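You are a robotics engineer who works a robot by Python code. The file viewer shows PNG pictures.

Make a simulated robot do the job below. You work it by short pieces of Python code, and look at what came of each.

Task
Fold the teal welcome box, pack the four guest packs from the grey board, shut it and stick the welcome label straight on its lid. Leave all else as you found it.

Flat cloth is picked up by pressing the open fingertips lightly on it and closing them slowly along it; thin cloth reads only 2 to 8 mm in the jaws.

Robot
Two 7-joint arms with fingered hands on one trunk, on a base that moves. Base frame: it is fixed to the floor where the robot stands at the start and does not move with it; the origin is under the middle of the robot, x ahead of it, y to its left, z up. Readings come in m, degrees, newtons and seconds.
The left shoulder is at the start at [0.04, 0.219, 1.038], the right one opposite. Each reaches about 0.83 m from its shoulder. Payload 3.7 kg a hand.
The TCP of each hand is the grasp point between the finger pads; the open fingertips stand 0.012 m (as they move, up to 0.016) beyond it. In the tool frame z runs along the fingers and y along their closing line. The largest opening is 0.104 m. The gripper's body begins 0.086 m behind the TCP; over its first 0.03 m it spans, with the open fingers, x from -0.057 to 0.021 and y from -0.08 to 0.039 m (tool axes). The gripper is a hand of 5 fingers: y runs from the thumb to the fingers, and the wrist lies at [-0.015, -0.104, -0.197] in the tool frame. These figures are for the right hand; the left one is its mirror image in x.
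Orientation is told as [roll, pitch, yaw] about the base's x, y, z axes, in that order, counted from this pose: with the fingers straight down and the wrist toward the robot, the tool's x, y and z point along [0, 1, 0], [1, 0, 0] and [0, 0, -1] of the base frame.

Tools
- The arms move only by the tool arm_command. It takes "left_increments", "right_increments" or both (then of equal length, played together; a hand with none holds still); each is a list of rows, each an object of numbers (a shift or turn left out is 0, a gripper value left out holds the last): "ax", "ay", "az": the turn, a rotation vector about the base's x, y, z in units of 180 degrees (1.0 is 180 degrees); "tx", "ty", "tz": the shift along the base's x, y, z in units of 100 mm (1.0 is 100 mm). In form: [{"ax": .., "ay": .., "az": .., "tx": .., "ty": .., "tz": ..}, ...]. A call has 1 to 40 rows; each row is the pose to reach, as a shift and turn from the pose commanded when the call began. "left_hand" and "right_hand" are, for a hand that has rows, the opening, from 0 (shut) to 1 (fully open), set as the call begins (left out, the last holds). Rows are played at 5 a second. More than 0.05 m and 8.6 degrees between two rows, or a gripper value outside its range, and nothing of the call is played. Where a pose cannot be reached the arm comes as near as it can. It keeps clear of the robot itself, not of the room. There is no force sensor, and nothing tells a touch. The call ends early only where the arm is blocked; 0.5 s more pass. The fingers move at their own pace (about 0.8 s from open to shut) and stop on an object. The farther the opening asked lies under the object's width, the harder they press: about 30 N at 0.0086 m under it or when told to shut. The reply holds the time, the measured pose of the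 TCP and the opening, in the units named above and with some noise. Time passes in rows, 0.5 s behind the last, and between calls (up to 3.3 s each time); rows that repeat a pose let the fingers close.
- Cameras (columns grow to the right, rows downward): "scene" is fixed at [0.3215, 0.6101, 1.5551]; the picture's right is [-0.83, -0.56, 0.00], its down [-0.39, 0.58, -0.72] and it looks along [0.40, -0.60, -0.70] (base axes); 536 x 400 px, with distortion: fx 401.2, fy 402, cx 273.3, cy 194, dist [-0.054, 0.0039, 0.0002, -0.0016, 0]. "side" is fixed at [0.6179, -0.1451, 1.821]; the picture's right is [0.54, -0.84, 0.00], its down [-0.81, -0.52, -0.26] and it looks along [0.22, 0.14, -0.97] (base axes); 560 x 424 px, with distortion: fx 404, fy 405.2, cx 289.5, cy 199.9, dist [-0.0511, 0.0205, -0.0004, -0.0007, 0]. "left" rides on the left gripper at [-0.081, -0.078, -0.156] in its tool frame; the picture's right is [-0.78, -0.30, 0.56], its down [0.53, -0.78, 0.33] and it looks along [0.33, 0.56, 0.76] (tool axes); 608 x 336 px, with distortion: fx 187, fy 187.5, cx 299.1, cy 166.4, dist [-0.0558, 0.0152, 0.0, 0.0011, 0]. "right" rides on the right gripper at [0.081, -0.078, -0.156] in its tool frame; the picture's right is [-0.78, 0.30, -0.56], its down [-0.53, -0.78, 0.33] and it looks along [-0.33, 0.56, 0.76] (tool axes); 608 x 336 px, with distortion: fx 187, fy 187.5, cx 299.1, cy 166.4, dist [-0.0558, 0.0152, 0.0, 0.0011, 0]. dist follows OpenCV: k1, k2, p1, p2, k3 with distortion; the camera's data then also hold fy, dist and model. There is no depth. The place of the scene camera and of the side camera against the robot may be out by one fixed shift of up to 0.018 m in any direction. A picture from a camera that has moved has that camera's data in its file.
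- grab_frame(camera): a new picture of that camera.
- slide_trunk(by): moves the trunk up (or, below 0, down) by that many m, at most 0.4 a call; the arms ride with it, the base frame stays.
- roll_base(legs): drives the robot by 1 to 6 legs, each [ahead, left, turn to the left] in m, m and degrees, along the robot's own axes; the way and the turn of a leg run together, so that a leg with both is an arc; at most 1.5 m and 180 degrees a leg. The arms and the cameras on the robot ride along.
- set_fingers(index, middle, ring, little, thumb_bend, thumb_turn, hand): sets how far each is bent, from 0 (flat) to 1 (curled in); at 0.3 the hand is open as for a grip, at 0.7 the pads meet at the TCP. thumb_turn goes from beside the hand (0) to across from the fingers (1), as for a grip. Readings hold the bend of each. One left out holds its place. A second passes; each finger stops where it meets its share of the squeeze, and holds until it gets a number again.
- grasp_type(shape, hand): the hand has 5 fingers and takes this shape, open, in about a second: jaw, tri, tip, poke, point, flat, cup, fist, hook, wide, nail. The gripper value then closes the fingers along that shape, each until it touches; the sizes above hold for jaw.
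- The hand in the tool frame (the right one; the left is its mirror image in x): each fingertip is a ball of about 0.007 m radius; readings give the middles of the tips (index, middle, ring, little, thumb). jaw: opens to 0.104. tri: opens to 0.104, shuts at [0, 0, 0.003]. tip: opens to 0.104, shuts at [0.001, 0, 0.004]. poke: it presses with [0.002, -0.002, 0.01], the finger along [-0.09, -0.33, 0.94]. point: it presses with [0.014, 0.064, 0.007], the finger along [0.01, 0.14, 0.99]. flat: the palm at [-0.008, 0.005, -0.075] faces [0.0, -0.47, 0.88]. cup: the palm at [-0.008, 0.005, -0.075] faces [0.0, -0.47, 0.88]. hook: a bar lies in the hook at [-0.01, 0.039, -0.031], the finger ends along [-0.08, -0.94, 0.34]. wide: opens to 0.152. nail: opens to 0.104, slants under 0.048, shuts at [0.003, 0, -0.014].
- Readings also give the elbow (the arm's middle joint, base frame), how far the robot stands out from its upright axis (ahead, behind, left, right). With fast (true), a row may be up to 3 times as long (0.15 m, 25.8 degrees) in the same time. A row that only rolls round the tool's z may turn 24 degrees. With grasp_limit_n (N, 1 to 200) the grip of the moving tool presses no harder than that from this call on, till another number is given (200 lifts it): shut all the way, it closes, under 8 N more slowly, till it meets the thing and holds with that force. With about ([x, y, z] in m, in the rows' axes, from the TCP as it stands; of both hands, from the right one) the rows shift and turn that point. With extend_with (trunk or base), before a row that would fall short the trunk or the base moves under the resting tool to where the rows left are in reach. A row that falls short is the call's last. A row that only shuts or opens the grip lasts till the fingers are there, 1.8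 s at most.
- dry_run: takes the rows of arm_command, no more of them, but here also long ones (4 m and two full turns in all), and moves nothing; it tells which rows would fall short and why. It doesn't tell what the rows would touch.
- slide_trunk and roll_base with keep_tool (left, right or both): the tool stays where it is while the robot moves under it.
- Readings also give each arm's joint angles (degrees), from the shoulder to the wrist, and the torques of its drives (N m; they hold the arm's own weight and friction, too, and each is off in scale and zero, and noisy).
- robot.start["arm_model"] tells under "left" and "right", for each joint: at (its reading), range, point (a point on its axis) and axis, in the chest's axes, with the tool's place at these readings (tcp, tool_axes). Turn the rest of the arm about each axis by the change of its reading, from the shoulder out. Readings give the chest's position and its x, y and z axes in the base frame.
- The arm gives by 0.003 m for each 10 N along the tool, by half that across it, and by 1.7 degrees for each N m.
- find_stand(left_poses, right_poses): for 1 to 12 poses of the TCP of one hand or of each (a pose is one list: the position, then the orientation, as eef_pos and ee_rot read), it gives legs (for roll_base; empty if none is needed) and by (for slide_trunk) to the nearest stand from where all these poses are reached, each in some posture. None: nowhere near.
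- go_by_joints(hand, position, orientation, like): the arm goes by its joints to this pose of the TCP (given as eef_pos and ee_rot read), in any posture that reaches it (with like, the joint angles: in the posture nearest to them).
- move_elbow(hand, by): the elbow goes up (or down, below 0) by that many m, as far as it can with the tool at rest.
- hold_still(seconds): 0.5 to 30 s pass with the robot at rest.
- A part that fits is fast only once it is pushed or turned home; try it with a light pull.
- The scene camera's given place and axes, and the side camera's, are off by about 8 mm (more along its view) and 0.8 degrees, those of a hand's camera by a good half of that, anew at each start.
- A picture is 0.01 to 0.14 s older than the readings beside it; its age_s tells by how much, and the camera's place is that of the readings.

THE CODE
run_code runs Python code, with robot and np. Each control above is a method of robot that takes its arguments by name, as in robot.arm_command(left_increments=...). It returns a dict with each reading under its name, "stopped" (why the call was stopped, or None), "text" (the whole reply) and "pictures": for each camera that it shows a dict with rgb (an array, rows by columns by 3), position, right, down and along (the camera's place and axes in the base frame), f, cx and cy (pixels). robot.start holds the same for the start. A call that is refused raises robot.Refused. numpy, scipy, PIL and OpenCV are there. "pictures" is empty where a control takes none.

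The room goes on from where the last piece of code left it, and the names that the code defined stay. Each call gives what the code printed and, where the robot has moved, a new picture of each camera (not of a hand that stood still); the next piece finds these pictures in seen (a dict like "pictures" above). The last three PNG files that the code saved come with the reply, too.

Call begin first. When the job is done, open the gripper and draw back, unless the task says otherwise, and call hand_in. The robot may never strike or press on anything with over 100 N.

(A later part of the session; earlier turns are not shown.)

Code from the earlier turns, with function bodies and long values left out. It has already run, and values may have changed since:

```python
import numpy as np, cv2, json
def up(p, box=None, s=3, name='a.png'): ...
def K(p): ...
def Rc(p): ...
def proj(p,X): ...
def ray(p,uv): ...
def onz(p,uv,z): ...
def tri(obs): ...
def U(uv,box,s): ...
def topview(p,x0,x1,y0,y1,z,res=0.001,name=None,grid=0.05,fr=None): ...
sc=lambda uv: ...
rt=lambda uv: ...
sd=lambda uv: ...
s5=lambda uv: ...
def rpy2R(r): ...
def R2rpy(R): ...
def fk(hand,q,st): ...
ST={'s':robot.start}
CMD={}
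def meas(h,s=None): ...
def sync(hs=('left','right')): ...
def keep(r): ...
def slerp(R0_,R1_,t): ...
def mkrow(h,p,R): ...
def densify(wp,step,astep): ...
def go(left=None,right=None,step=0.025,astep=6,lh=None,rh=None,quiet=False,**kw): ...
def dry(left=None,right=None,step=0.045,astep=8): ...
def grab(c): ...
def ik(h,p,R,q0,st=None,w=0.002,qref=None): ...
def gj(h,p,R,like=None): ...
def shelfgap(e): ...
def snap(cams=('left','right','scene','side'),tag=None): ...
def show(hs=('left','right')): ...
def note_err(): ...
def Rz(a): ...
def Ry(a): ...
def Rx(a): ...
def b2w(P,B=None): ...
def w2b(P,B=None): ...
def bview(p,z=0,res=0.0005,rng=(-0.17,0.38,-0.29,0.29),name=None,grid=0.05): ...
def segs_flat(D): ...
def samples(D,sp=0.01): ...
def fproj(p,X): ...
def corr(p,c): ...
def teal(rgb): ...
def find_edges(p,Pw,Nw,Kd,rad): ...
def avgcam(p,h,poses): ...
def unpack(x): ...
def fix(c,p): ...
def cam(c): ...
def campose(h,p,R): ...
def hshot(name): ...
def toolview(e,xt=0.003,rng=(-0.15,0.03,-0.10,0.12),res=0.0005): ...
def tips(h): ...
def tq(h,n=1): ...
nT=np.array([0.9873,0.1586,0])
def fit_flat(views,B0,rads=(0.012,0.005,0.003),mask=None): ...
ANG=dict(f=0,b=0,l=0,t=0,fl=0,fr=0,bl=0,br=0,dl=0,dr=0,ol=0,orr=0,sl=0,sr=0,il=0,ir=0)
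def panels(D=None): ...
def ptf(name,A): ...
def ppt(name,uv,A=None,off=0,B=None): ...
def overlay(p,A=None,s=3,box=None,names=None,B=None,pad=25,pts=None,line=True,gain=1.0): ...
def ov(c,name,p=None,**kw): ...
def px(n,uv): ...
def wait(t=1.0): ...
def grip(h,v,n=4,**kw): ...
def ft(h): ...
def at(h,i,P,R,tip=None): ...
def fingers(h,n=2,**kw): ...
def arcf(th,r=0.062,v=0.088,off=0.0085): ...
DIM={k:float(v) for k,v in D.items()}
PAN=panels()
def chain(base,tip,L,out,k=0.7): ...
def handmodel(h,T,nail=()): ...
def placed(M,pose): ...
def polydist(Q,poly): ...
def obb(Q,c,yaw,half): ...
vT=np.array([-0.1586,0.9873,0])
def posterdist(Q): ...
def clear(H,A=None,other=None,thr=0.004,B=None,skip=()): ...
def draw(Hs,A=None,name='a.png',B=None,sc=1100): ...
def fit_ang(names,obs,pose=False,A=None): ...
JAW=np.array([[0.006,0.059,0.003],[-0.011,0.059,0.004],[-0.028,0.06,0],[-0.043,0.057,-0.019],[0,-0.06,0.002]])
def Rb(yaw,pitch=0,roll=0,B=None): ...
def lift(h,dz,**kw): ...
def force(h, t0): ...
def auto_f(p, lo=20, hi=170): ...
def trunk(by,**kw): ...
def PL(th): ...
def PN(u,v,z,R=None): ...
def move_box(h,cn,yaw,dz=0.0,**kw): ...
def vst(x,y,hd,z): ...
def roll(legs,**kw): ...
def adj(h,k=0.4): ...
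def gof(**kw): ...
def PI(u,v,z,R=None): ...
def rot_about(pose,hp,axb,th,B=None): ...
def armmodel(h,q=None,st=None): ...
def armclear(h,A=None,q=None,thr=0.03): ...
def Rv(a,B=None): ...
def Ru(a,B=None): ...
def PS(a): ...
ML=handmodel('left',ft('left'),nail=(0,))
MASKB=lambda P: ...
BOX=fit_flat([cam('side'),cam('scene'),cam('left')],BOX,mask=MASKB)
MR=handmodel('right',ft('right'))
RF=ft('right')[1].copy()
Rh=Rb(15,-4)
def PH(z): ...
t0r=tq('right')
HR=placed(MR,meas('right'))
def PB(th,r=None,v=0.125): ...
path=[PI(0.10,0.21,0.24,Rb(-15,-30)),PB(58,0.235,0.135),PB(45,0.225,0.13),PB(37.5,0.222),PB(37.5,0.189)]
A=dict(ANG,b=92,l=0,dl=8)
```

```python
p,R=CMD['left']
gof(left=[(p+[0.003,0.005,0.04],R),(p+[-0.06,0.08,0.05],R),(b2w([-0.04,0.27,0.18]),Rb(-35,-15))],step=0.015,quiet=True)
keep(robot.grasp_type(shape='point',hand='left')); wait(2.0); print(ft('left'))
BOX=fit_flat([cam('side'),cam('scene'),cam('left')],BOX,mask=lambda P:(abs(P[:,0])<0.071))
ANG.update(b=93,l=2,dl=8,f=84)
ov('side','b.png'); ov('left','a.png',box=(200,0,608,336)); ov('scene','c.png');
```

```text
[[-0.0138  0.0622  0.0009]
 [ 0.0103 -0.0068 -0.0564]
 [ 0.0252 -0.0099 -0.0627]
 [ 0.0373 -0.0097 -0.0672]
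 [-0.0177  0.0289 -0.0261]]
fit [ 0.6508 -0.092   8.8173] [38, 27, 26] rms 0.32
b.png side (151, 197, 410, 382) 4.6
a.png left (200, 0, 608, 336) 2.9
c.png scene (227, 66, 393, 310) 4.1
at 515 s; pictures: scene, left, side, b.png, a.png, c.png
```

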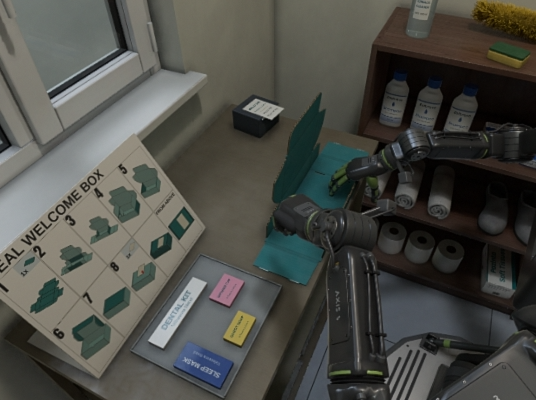

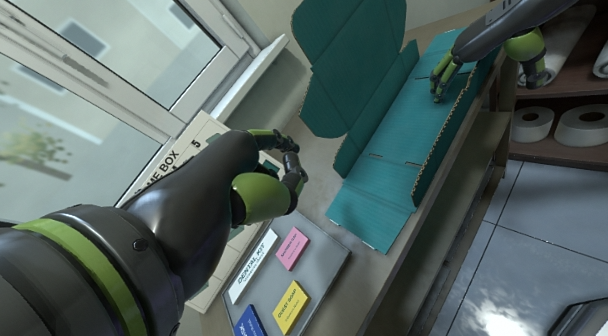

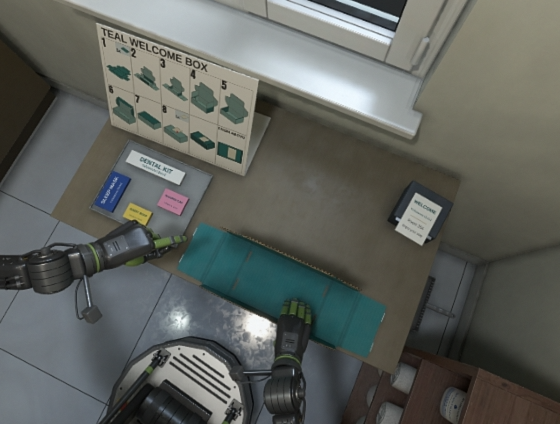

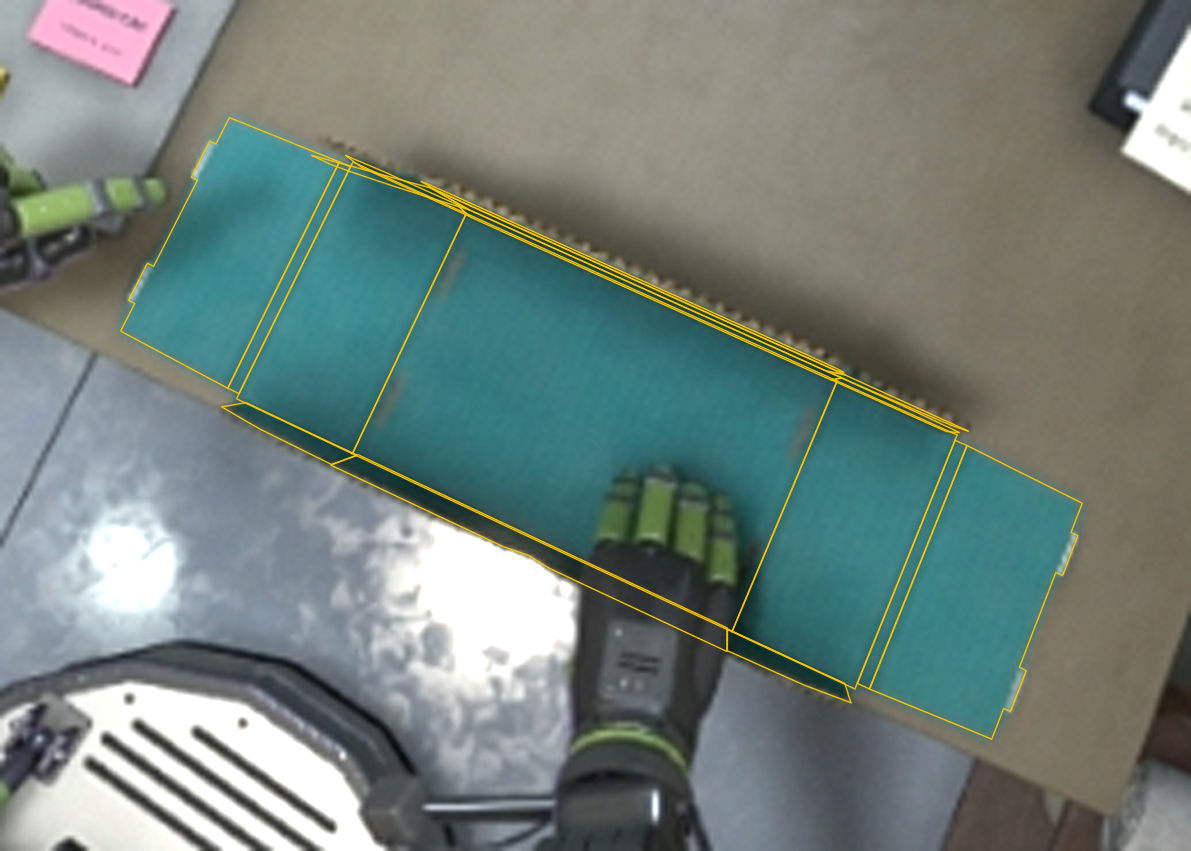

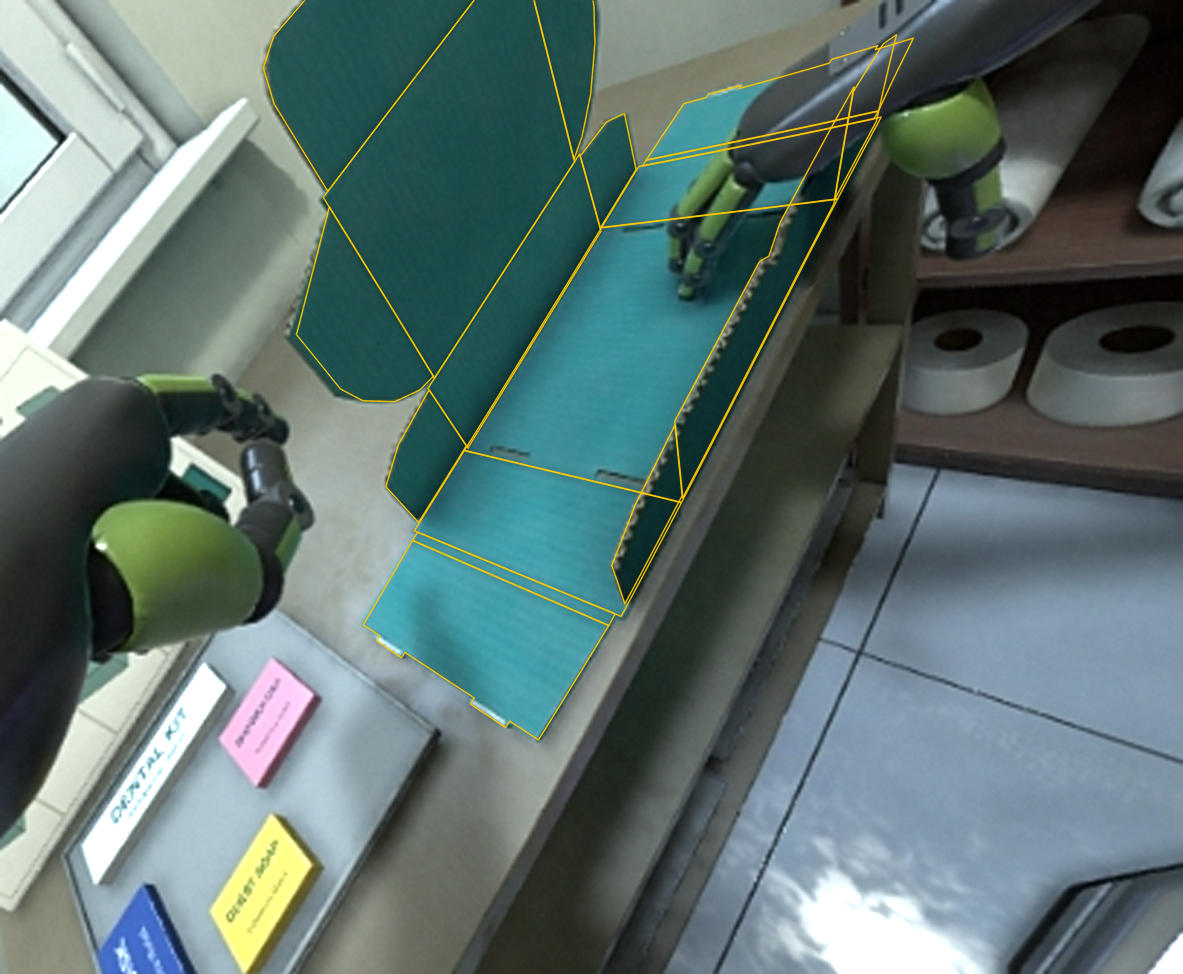

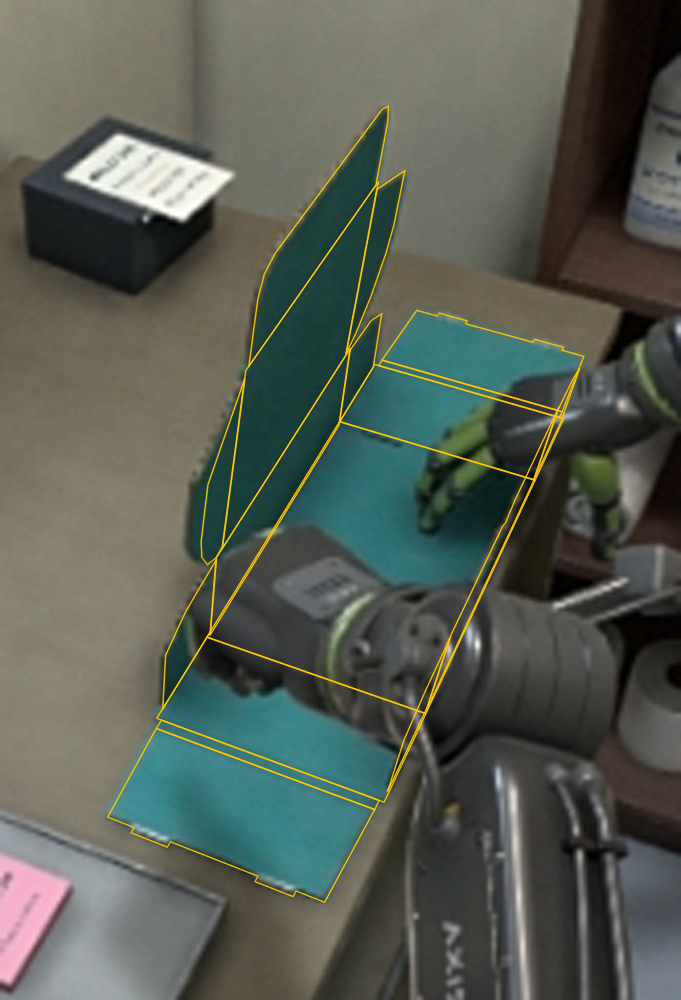

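```python
ANG.update(b=92.5,l=2,dl=2,f=83)
TIP={'left':ft('left')[0].copy()}; MM={'left':handmodel('left',ft('left'))}
def ear_pose(h,name,th,z,yaw,pitch=0,r=0.056,gap=0.0,A=None):
    s=1 if name[1]=='l' else -1; u=(DIM['a']+z)*(1 if name[0]=='b' else -1)
    P=ppt(name,[(u,s*(DIM['bw']+r))],dict(A or ANG,**{name:th}),-0.0095-gap)[0]
    return at(h,0,P,Rb(yaw,pitch),TIP[h])
def chk(h,ps,A,q,other,thr=0.006,ign=()):
    q=ik(h,*ps,q); c=clear(placed(MM[h],ps),A,other,thr=thr); c.update(clear(armmodel(h,q[0]),A,other,thr=0.02))
    return q[0],{k:v for k,v in c.items() if k not in ign},(round(q[1],4),round(shelfgap(q[3]),3) if h=='right' else '')
HR=placed(MR,meas('right'))
BLp=lambda th,gap=0: ear_pose('left','bl',th,0.032,np.interp(th,[0,60,125],[-55,-45,-42]),0,r=np.interp(th,[0,40],[0.058,0.055]),gap=gap)
FLp=lambda th,gap=0: ear_pose('left','fl',th,0.042,np.interp(th,[0,40,110],[-40,-45,-75]),-5,r=0.054,gap=gap)
q=ST['s']['left_joint angles']
for th in(0,30,60,90,110,128):
    q,c,e=chk('left',BLp(th),dict(ANG,bl=th),q,HR); print('bl',th,c,q.round(0),e)
for th in(0,30,60,90,110,128):
    q,c,e=chk('left',FLp(th),dict(ANG,bl=88,fl=th),q,HR); print('fl',th,c,q.round(0),e)
```

```text
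bl 0 {'idx2:bl': 1.8, 'idxT:bl': 0.5} [ 55.  33. -58.  76.  69. -57. -15.] (np.float64(0.0), '')
bl 30 {'idx2:bl': 1.5, 'idxT:bl': 0.5} [ 52.  36. -58.  88.  59. -58.   0.] (np.float64(0.0), '')
bl 60 {'idx2:bl': 0.1, 'idxT:bl': 0.1} [ 49.  35. -58.  96.  49. -61.  14.] (np.float64(0.0), '')
bl 90 {'idx2:bl': -1.4, 'idxT:bl': -1.4} [ 48.  32. -59.  97.  44. -64.  20.] (np.float64(0.0), '')
bl 110 {'idx1:bl': 5.9, 'idx2:bl': -2.3, 'idxT:bl': -2.3} [ 49.  28. -60.  96.  42. -65.  22.] (np.float64(0.0), '')
bl 128 {'idx1:bl': 5.2, 'idx2:bl': -2.9, 'idxT:bl': -2.9} [ 50.  25. -60.  93.  40. -65.  23.] (np.float64(0.0), '')
fl 0 {'idx2:fl': -3.1, 'idxT:fl': -3.1} [ 33.  46. -57. 126.  29. -65.  37.] (np.float64(0.0), '')
fl 30 {'idx2:fl': -3.0, 'idxT:fl': -3.0} [ 38.  46. -57. 120.  37. -61.  29.] (np.float64(0.0), '')
fl 60 {'idx2:fl': -2.2, 'idxT:fl': -2.2} [ 43.  43. -58. 109.  51. -56.  11.] (np.float64(0.0), '')
fl 90 {'idx2:fl': -1.1, 'idxT:fl': -1.1} [ 48.  38. -58.  97.  67. -56. -12.] (np.float64(0.0), '')
fl 110 {'idx2:fl': -0.3, 'idxT:fl': -0.3} [ 51.  33. -58.  90.  75. -58. -25.] (np.float64(0.0), '')
fl 128 {'idx2:fl': 0.6, 'idxT:fl': 0.5} [ 51.  31. -59.  90.  72. -58. -23.] (np.float64(0.0), '')
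at 515 s; pictures: none, as the robot has not moved
```

```python
p0=BLp(0,0.006); out=b2w([0,0.04,0])-b2w([0,0,0])
gof(left=[(p0[0]+out+[0,0,0.06],p0[1]),(p0[0]+out,p0[1])],quiet=True); go(left=p0,step=0.01,quiet=True)
go(left=[BLp(a) for a in np.arange(0,126,5)],step=0.01,quiet=True); print(w2b(tips('left')[0]),ft('left')[0])
ov('left','a.png',A=dict(ANG,bl=125),box=(200,0,608,336))
go(left=[BLp(a) for a in np.arange(115,64,-10)],step=0.01,quiet=True)
ov('left','b.png',A=dict(ANG,bl=88),box=(200,0,608,336)); ov('side','c.png',A=dict(ANG,bl=88));
```

```text
[0.0259 0.093  0.0382] [-0.0147  0.0629 -0.0005]
a.png left (200, 0, 608, 336) 2.9
b.png left (200, 0, 608, 336) 2.9
c.png side (151, 197, 410, 382) 4.6
at 530 s; pictures: scene, left, side, a.png, b.png, c.png
```

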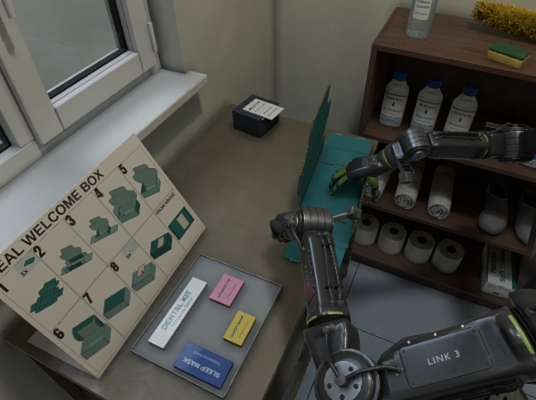

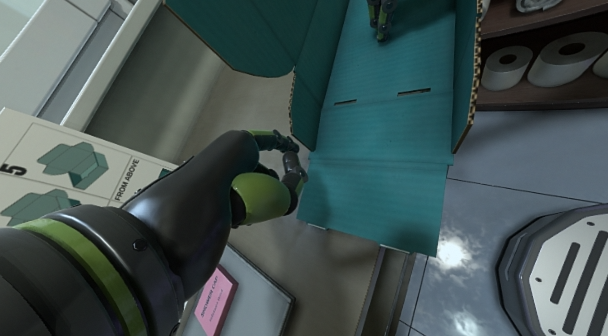

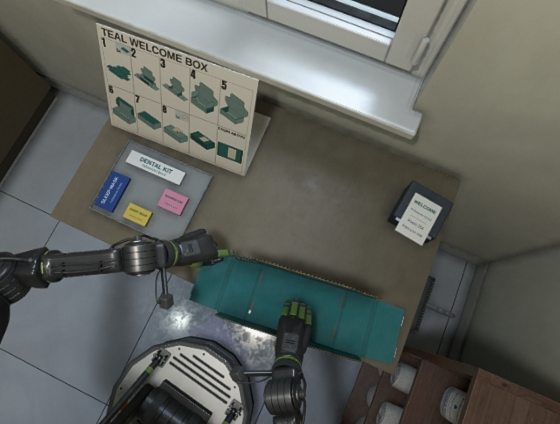

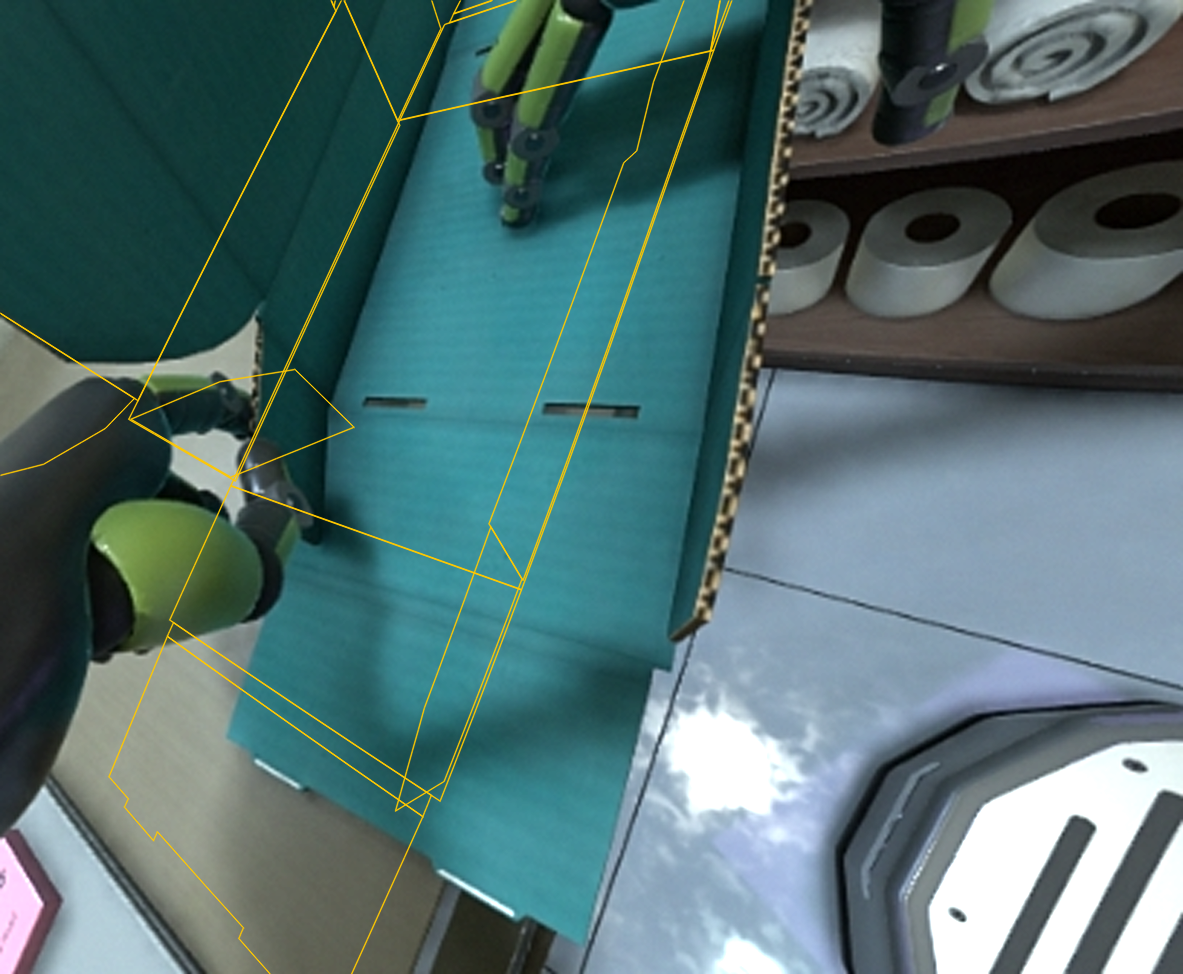

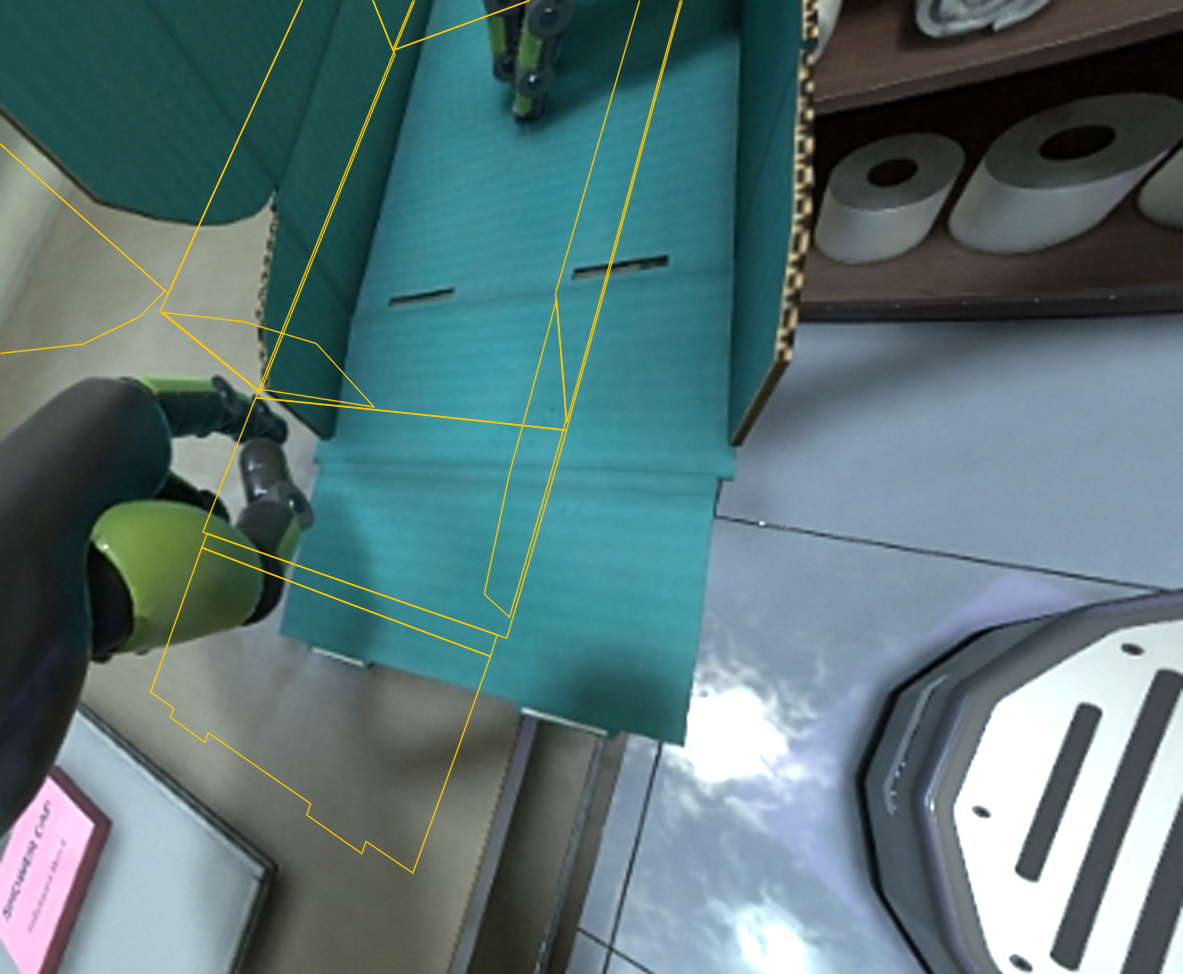

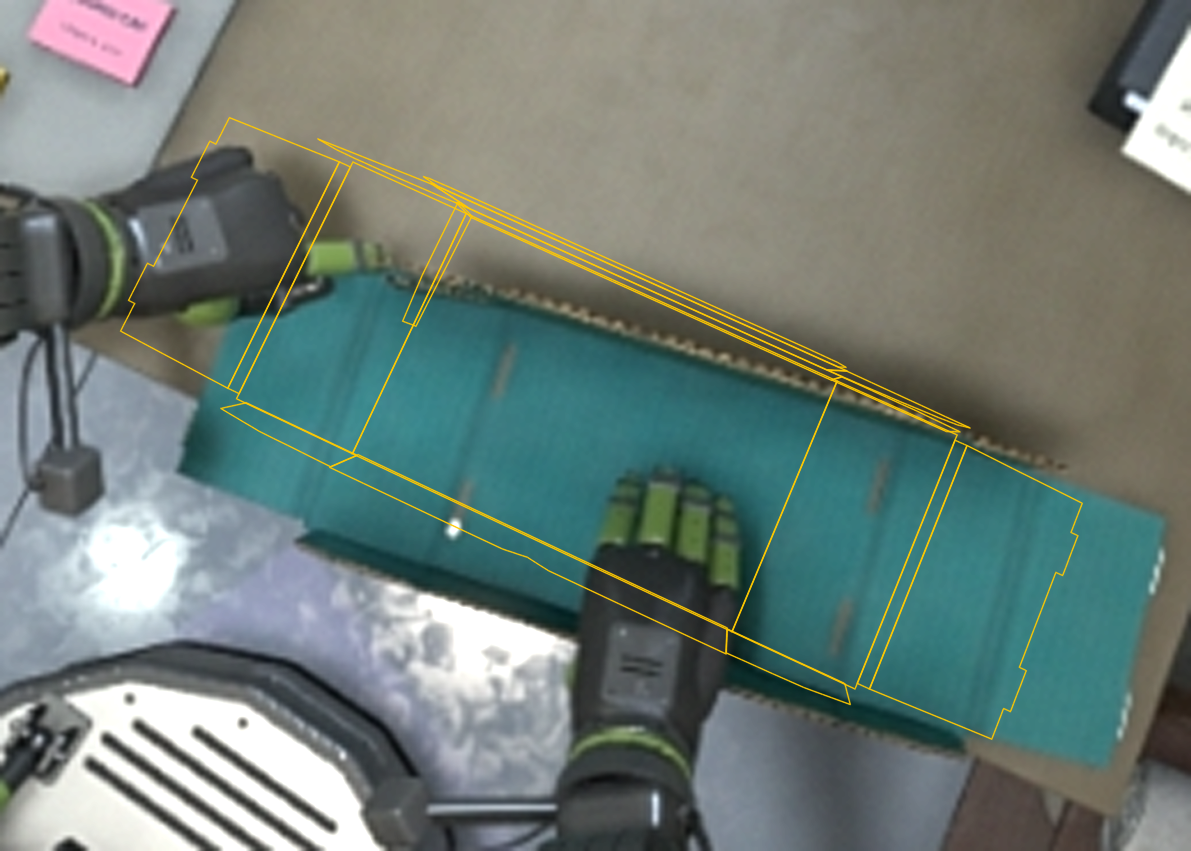

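```python
print(force('right',t0r),ft('right')[:3].tolist())
p,R=CMD['left']
gof(left=[(p+out*0.6,R),(p+out*1.5+[-0.02,0,0.1],R),(b2w([-0.04,0.25,0.18]),Rb(-35,-15))],step=0.015,quiet=True)
A,Bn=fit_ang([],[(px('c',(179,472)),'il',(-0.067,0.2632)),(px('c',(1108,769)),'ir',(-0.067,-0.2632)),(px('c',(1164,518)),'ir',(0.067,-0.2632))],pose=True)
BOX=fit_flat([cam('side'),cam('scene'),cam('left')],Bn,mask=lambda P:(abs(P[:,0])<0.071))
print(np.r_[BOX['c'],0]@nT,np.r_[BOX['c'],0]@vT)
ov('side','b.png'); ov('left','a.png',box=(200,0,608,336));
```

```text
[ -0.2   2.6 -11. ] [[0.0063, 0.0583, 0.0017], [-0.0106, 0.0593, 0.0036], [-0.0271, 0.0586, 0.0002]]
{} {'c': array([ 0.6372, -0.1505]), 'yaw': 16.070034698192977, 'z': 0.7644} res [ 0.1  0.1 -0.2 -0.3  0.2  0.3]
fit [ 0.6366 -0.1501 16.169 ] [39, 24, 29] rms 0.53
0.60473710578978 -0.24918152577246153
b.png side (164, 224, 428, 388) 4.5
a.png left (200, 0, 608, 336) 2.9
at 537 s; pictures: scene, left, side, b.png, a.png
```

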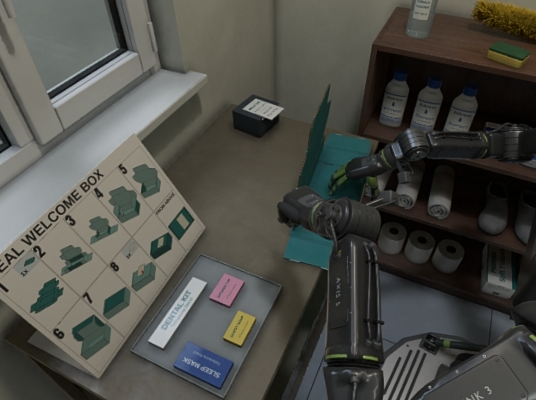

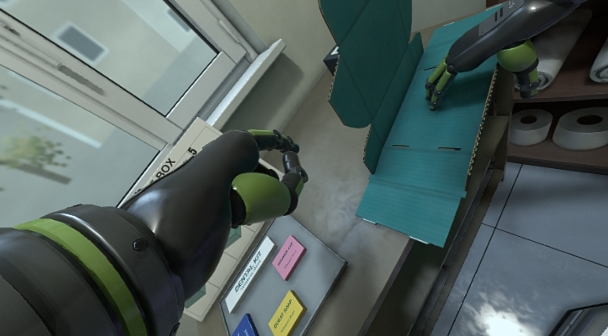

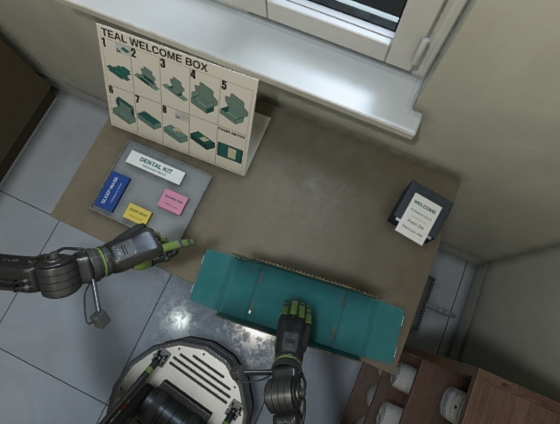

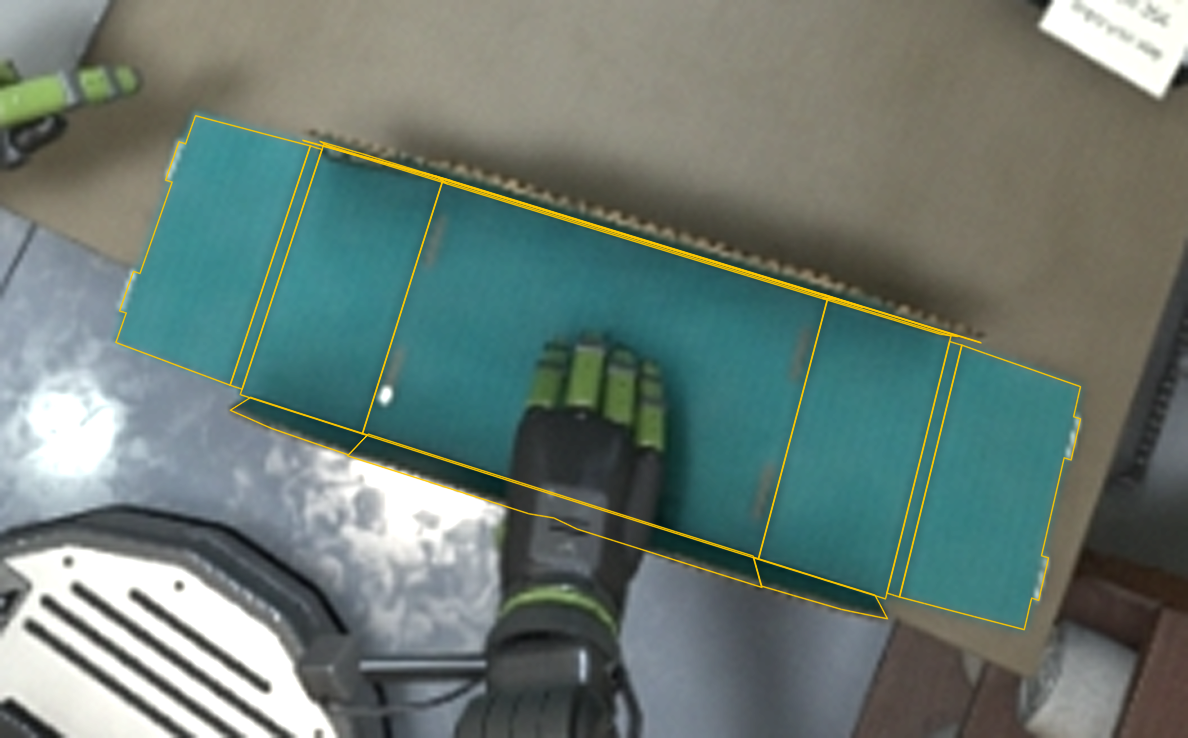

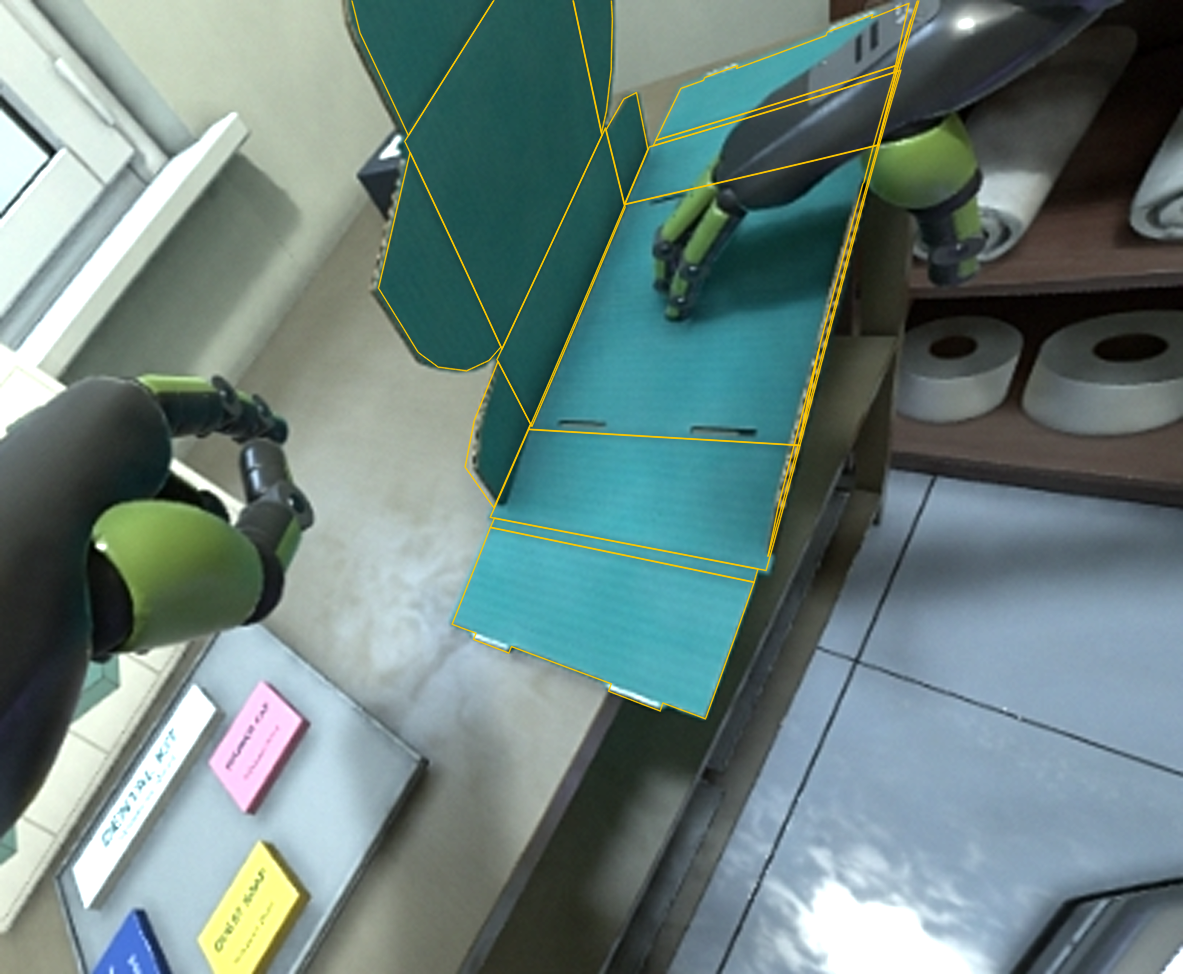

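```python
ANG.update(bl=5,b=92,l=1)
lift('right',0.04,step=0.01)
Rg=Rb(0,-7); pg=b2w([-0.0785,-0.012,0.036])
gof(right=(pg+[0,0,0.012],Rg),step=0.012,rh=0.6,quiet=True); gof(right=(pg,Rg),quiet=True)
grip('right',0.0,n=8,grasp_limit_n=10); print(ft('right'))
MB=lambda P:(abs(P[:,0])<0.071)
BOX=fit_flat([cam('side'),cam('scene'),cam('left')],BOX,mask=MB)
cn=(0.642*nT+(-0.190)*vT)[:2]; move_box('right',cn,9.0,dz=0.001,step=0.005,astep=1)
BOX=fit_flat([cam('side'),cam('scene'),cam('left')],BOX,mask=MB)
ov('side','b.png');
```

```text
[[ 0.0062  0.0027  0.0038]
 [-0.0115  0.0041  0.0028]
 [-0.0283  0.0037 -0.0001]
 [-0.0432  0.0016 -0.0128]
 [-0.0004 -0.0098  0.0032]]
fit [ 0.6336 -0.1517 15.6821] [39, 20, 31] rms 0.6
right [ 0.5914 -0.1096  0.8005] [ 0.  -6.7  9.6] err mm [-0.9  0.5 -1.4] deg [-0.1  0.2  0.1] open 0.0 
   q [30.8, 28.6, -44.5, 111.4, 14.8, -77.2, 41.5] elbow [0.2891, -0.3615, 0.8966] gap 0.125
fit [ 0.6641 -0.0863  7.9149] [39, 28, 23] rms 0.34
b.png side (153, 190, 411, 377) 4.7
at 550 s; pictures: scene, right, side, b.png
```

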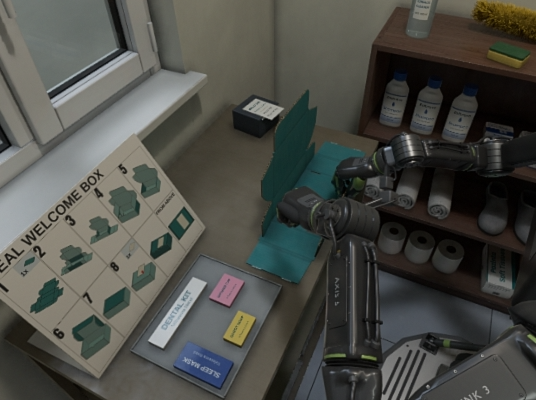

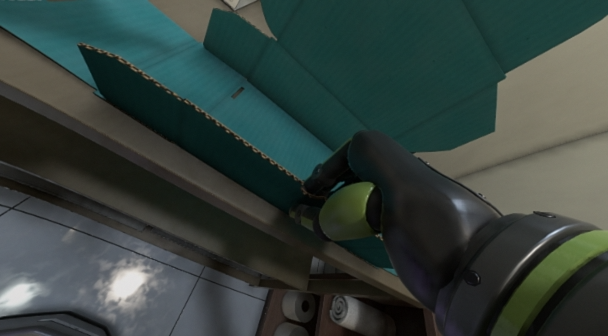

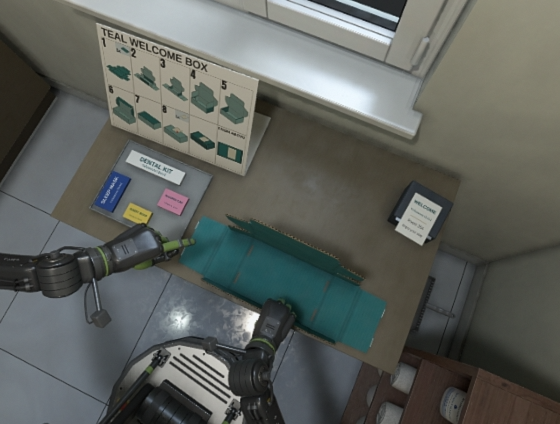

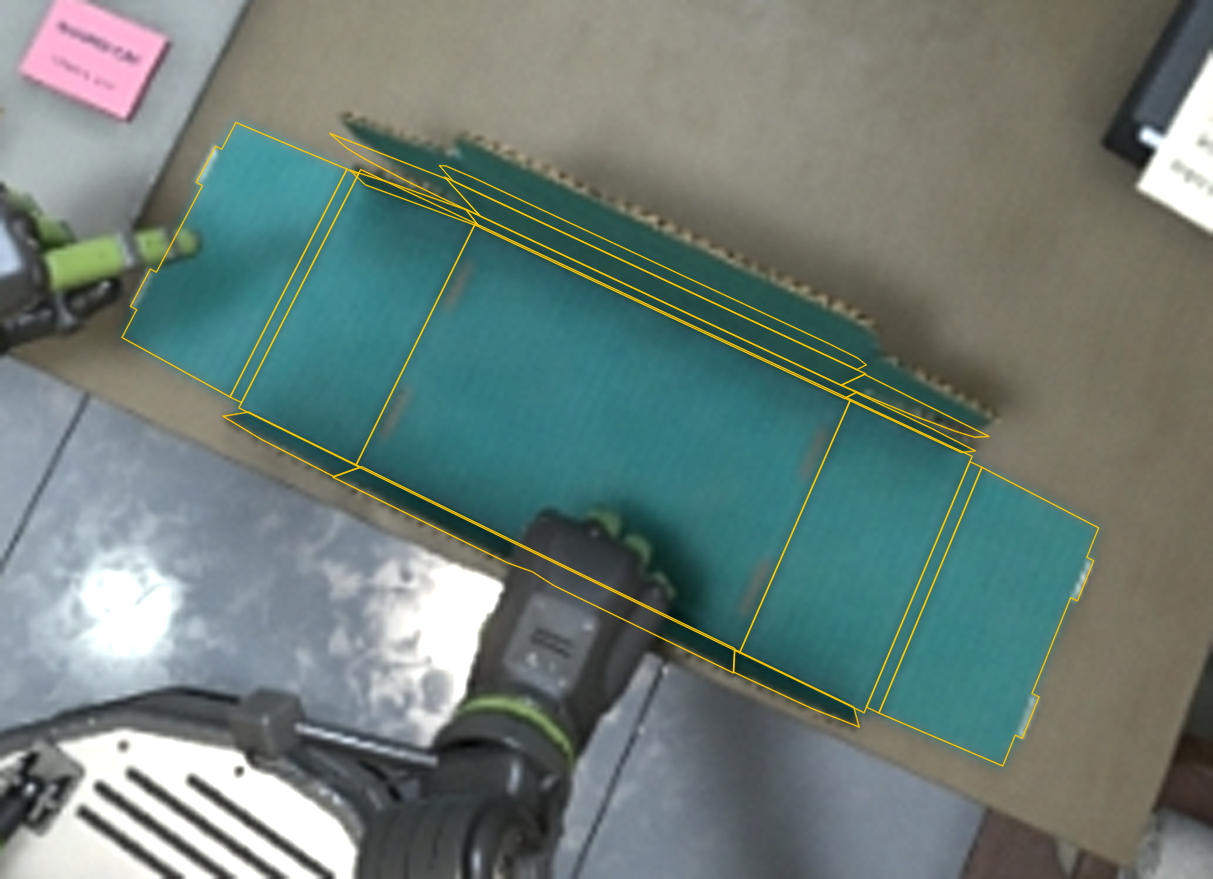

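```python
import time, inspect
for k,v in PAN.items(): print(k,v[0],v[1],v[2],np.round(v[3],4).tolist())
grip('right',0.6,5,grasp_limit_n=200)
lift('right',0.11)
show(['left','right'])
ov('scene','a.png'); ov('side','b.png')
```

```text
base None None None [[-0.0731, -0.1144], [0.0731, -0.1144], [0.0731, 0.1144], [-0.0731, 0.1144]]
f base (-0.07313882791796346, 0) (0, 1) [[-0.0731, -0.1112], [-0.0731, 0.1112], [-0.1457, 0.1112], [-0.1457, 0.013], [-0.1367, 0.0], [-0.1457, -0.013], [-0.1457, -0.1112]]
b base (0.07313882791796346, 0) (0, -1) [[0.0731, -0.1112], [0.0731, 0.1112], [0.1447, 0.1112], [0.1447, -0.1112]]
l b (0.14474495798393583, 0) (0, -1) [[0.1447, -0.1027], [0.1447, 0.1027], [0.2878, 0.1027], [0.2878, -0.1027]]
t l (0.2878156042490947, 0) (0, -1) [[0.2878, -0.0985], [0.2878, 0.0985], [0.3344, 0.0985], [0.3474, 0.0935], [0.3524, 0.0805], [0.3524, -0.0805], [0.3474, -0.0935], [0.3344, -0.0985]]
fl f (0, 0.11123098693654258) (1, 0) [[-0.0761, 0.1112], [-0.0761, 0.1801], [-0.127, 0.1801], [-0.139, 0.154], [-0.143, 0.1112]]
bl b (0, 0.11123098693654258) (1, 0) [[0.0761, 0.1112], [0.0761, 0.1801], [0.127, 0.1801], [0.139, 0.154], [0.143, 0.1112]]
dl l (0, 0.10274757593588356) (1, 0) [[0.1467, 0.1027], [0.153, 0.119], [0.17, 0.141], [0.195, 0.159], [0.215, 0.1659], [0.259, 0.1659], [0.282, 0.1027]]
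ol base (0, 0.11437779737048073) (1, 0) [[-0.0731, 0.1144], [0.0731, 0.1144], [0.0731, 0.1865], [-0.0731, 0.1865]]
sl ol (0, 0.18649952033024436) (1, 0) [[-0.07, 0.1865], [0.07, 0.1865], [0.07, 0.1936], [-0.07, 0.1936]]
il sl (0, 0.1936212432900059) (1, 0) [[-0.07, 0.1936], [0.07, 0.1936], [0.067, 0.2632], [0.05, 0.2632], [0.05, 0.2672], [0.027, 0.2672], [0.027, 0.2632], [-0.027, 0.2632], [-0.027, 0.2672], [-0.05, 0.2672], [-0.05, 0.2632], [-0.067, 0.2632]]
fr f (0, -0.11123098693654258) (-1, 0) [[-0.0761, -0.1112], [-0.0761, -0.1801], [-0.127, -0.1801], [-0.139, -0.154], [-0.143, -0.1112]]
br b (0, -0.11123098693654258) (-1, 0) [[0.0761, -0.1112], [0.0761, -0.1801], [0.127, -0.1801], [0.139, -0.154], [0.143, -0.1112]]
dr l (0, -0.10274757593588356) (-1, 0) [[0.1467, -0.1027], [0.153, -0.119], [0.17, -0.141], [0.195, -0.159], [0.215, -0.1659], [0.259, -0.1659], [0.282, -0.1027]]
orr base (0, -0.11437779737048073) (-1, 0) [[-0.0731, -0.1144], [0.0731, -0.1144], [0.0731, -0.1865], [-0.0731, -0.1865]]
sr orr (0, -0.18649952033024436) (-1, 0) [[-0.07, -0.1865], [0.07, -0.1865], [0.07, -0.1936], [-0.07, -0.1936]]
ir sr (0, -0.1936212432900059) (-1, 0) [[-0.07, -0.1936], [0.07, -0.1936], [0.067, -0.2632], [0.05, -0.2632], [0.05, -0.2672], [0.027, -0.2672], [0.027, -0.2632], [-0.027, -0.2632], [-0.027, -0.2672], [-0.05, -0.2672], [-0.05, -0.2632], [-0.067, -0.2632]]
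left [0.573  0.1497 0.9451] [  0.1 -15.  -26.4] err mm [0.1 0.5 0.5] deg [ 0.1 -0.  -0.2] open 0.0 
   q [55.3, 55.4, -54.1, 125.1, 46.9, -63.2, 38.4] elbow [0.2889, 0.4685, 1.0367] 
right [ 0.5896 -0.1094  0.9111] [ 0.  -6.7  9.6] err mm [-2.7  0.7 -0.8] deg [-0.1  0.2  0.1] open 0.0621 
   q [42.2, 26.7, -39.0, 118.6, 24.3, -94.8, 39.7] elbow [0.3353, -0.3527, 0.9306] gap 0.125
a.png scene (220, 64, 390, 309) 4.1
b.png side (153, 190, 411, 377) 4.7
at 553 s; pictures: scene, right, side, a.png, b.png
```

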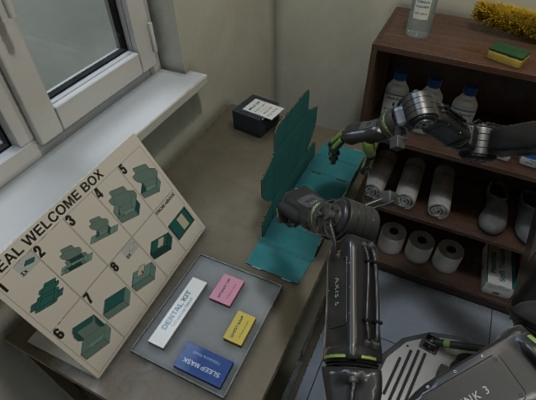

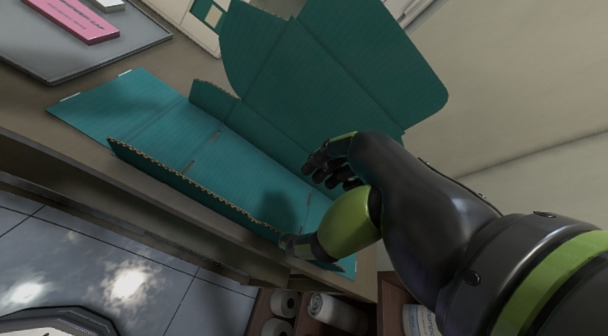

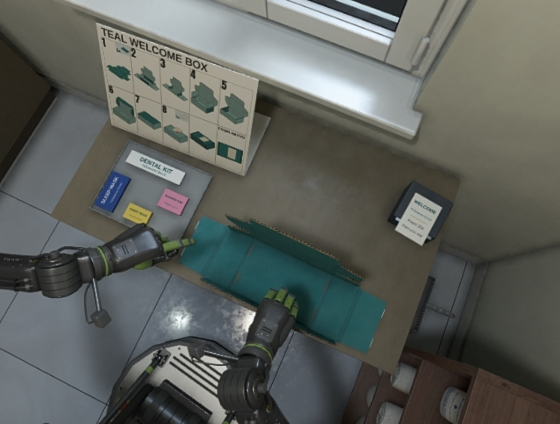

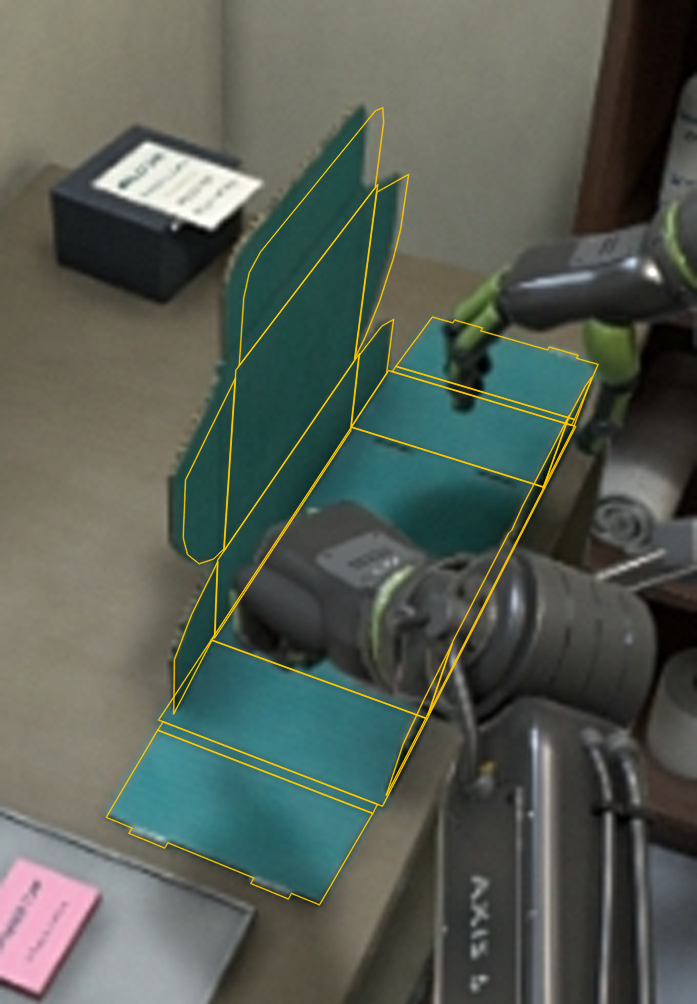

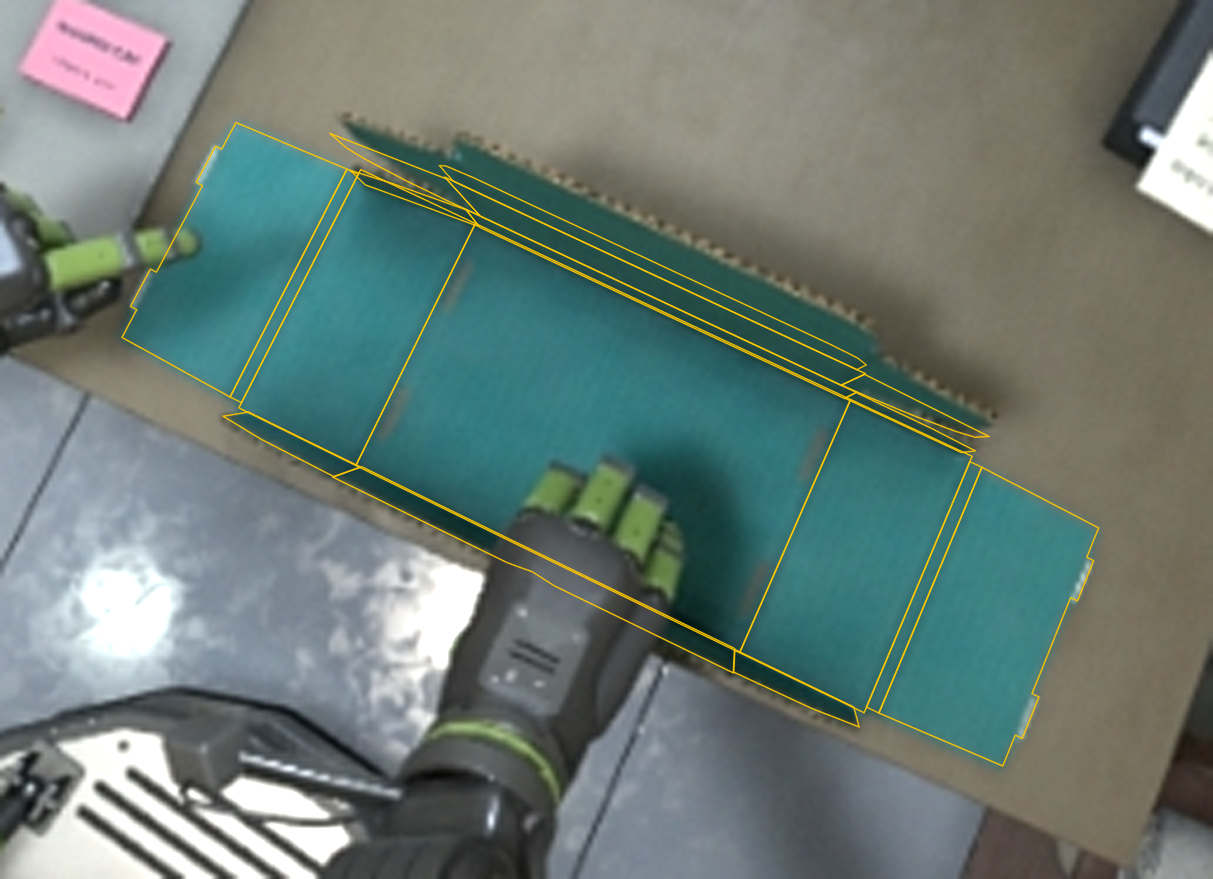

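```python
uf=DIM['a']+DIM['hf']
obs=[(px('b',(660,214)),'t',[(0.3524,-0.08),(0.3524,0.08)]),(px('b',(560,167)),'t',[(0.3524,-0.08),(0.3524,0.08)]),(px('b',(800,283)),'t',[(0.3524,-0.08),(0.3524,0.08)]),
(px('b',(342,117)),'dl',(0.259,0.1659)),(px('b',(997,414)),'dr',(0.259,-0.1659)),(px('a',(392,178)),'dr',(0.259,-0.1659)),
(px('b',(600,578)),'f',[(-uf,-0.1),(-uf,0.1)]),(px('b',(400,503)),'f',[(-uf,-0.1),(-uf,0.1)]),(px('b',(700,661)),'f',[(-uf,-0.1),(-uf,0.1)])]
obs=[o for i,o in enumerate(obs) if i!=6]
A,B=fit_ang(['b','l','dl','dr','f'],obs)
ov('side','b.png',A=A,s=5); ov('right','c.png',A=A)
print(JAW, TIP, MM.keys())
```

```text
{'b': 72.6, 'l': 21.8, 'dl': 12.5, 'dr': 9.5, 'f': 83.8}  res [ 0.3  0.4 -0.5  0.3  0.1 -0.6 -0.2 -0.  -0.5  1.1 -1.1]
b.png side (153, 189, 411, 377) 5
c.png right (19, 0, 467, 304) 2.7
[[ 0.006  0.059  0.003]
 [-0.011  0.059  0.004]
 [-0.028  0.06   0.   ]
 [-0.043  0.057 -0.019]
 [ 0.    -0.06   0.002]] {'left': array([-0.0138,  0.0622,  0.0009])} dict_keys(['left'])
at 553 s; pictures: b.png, c.png
```

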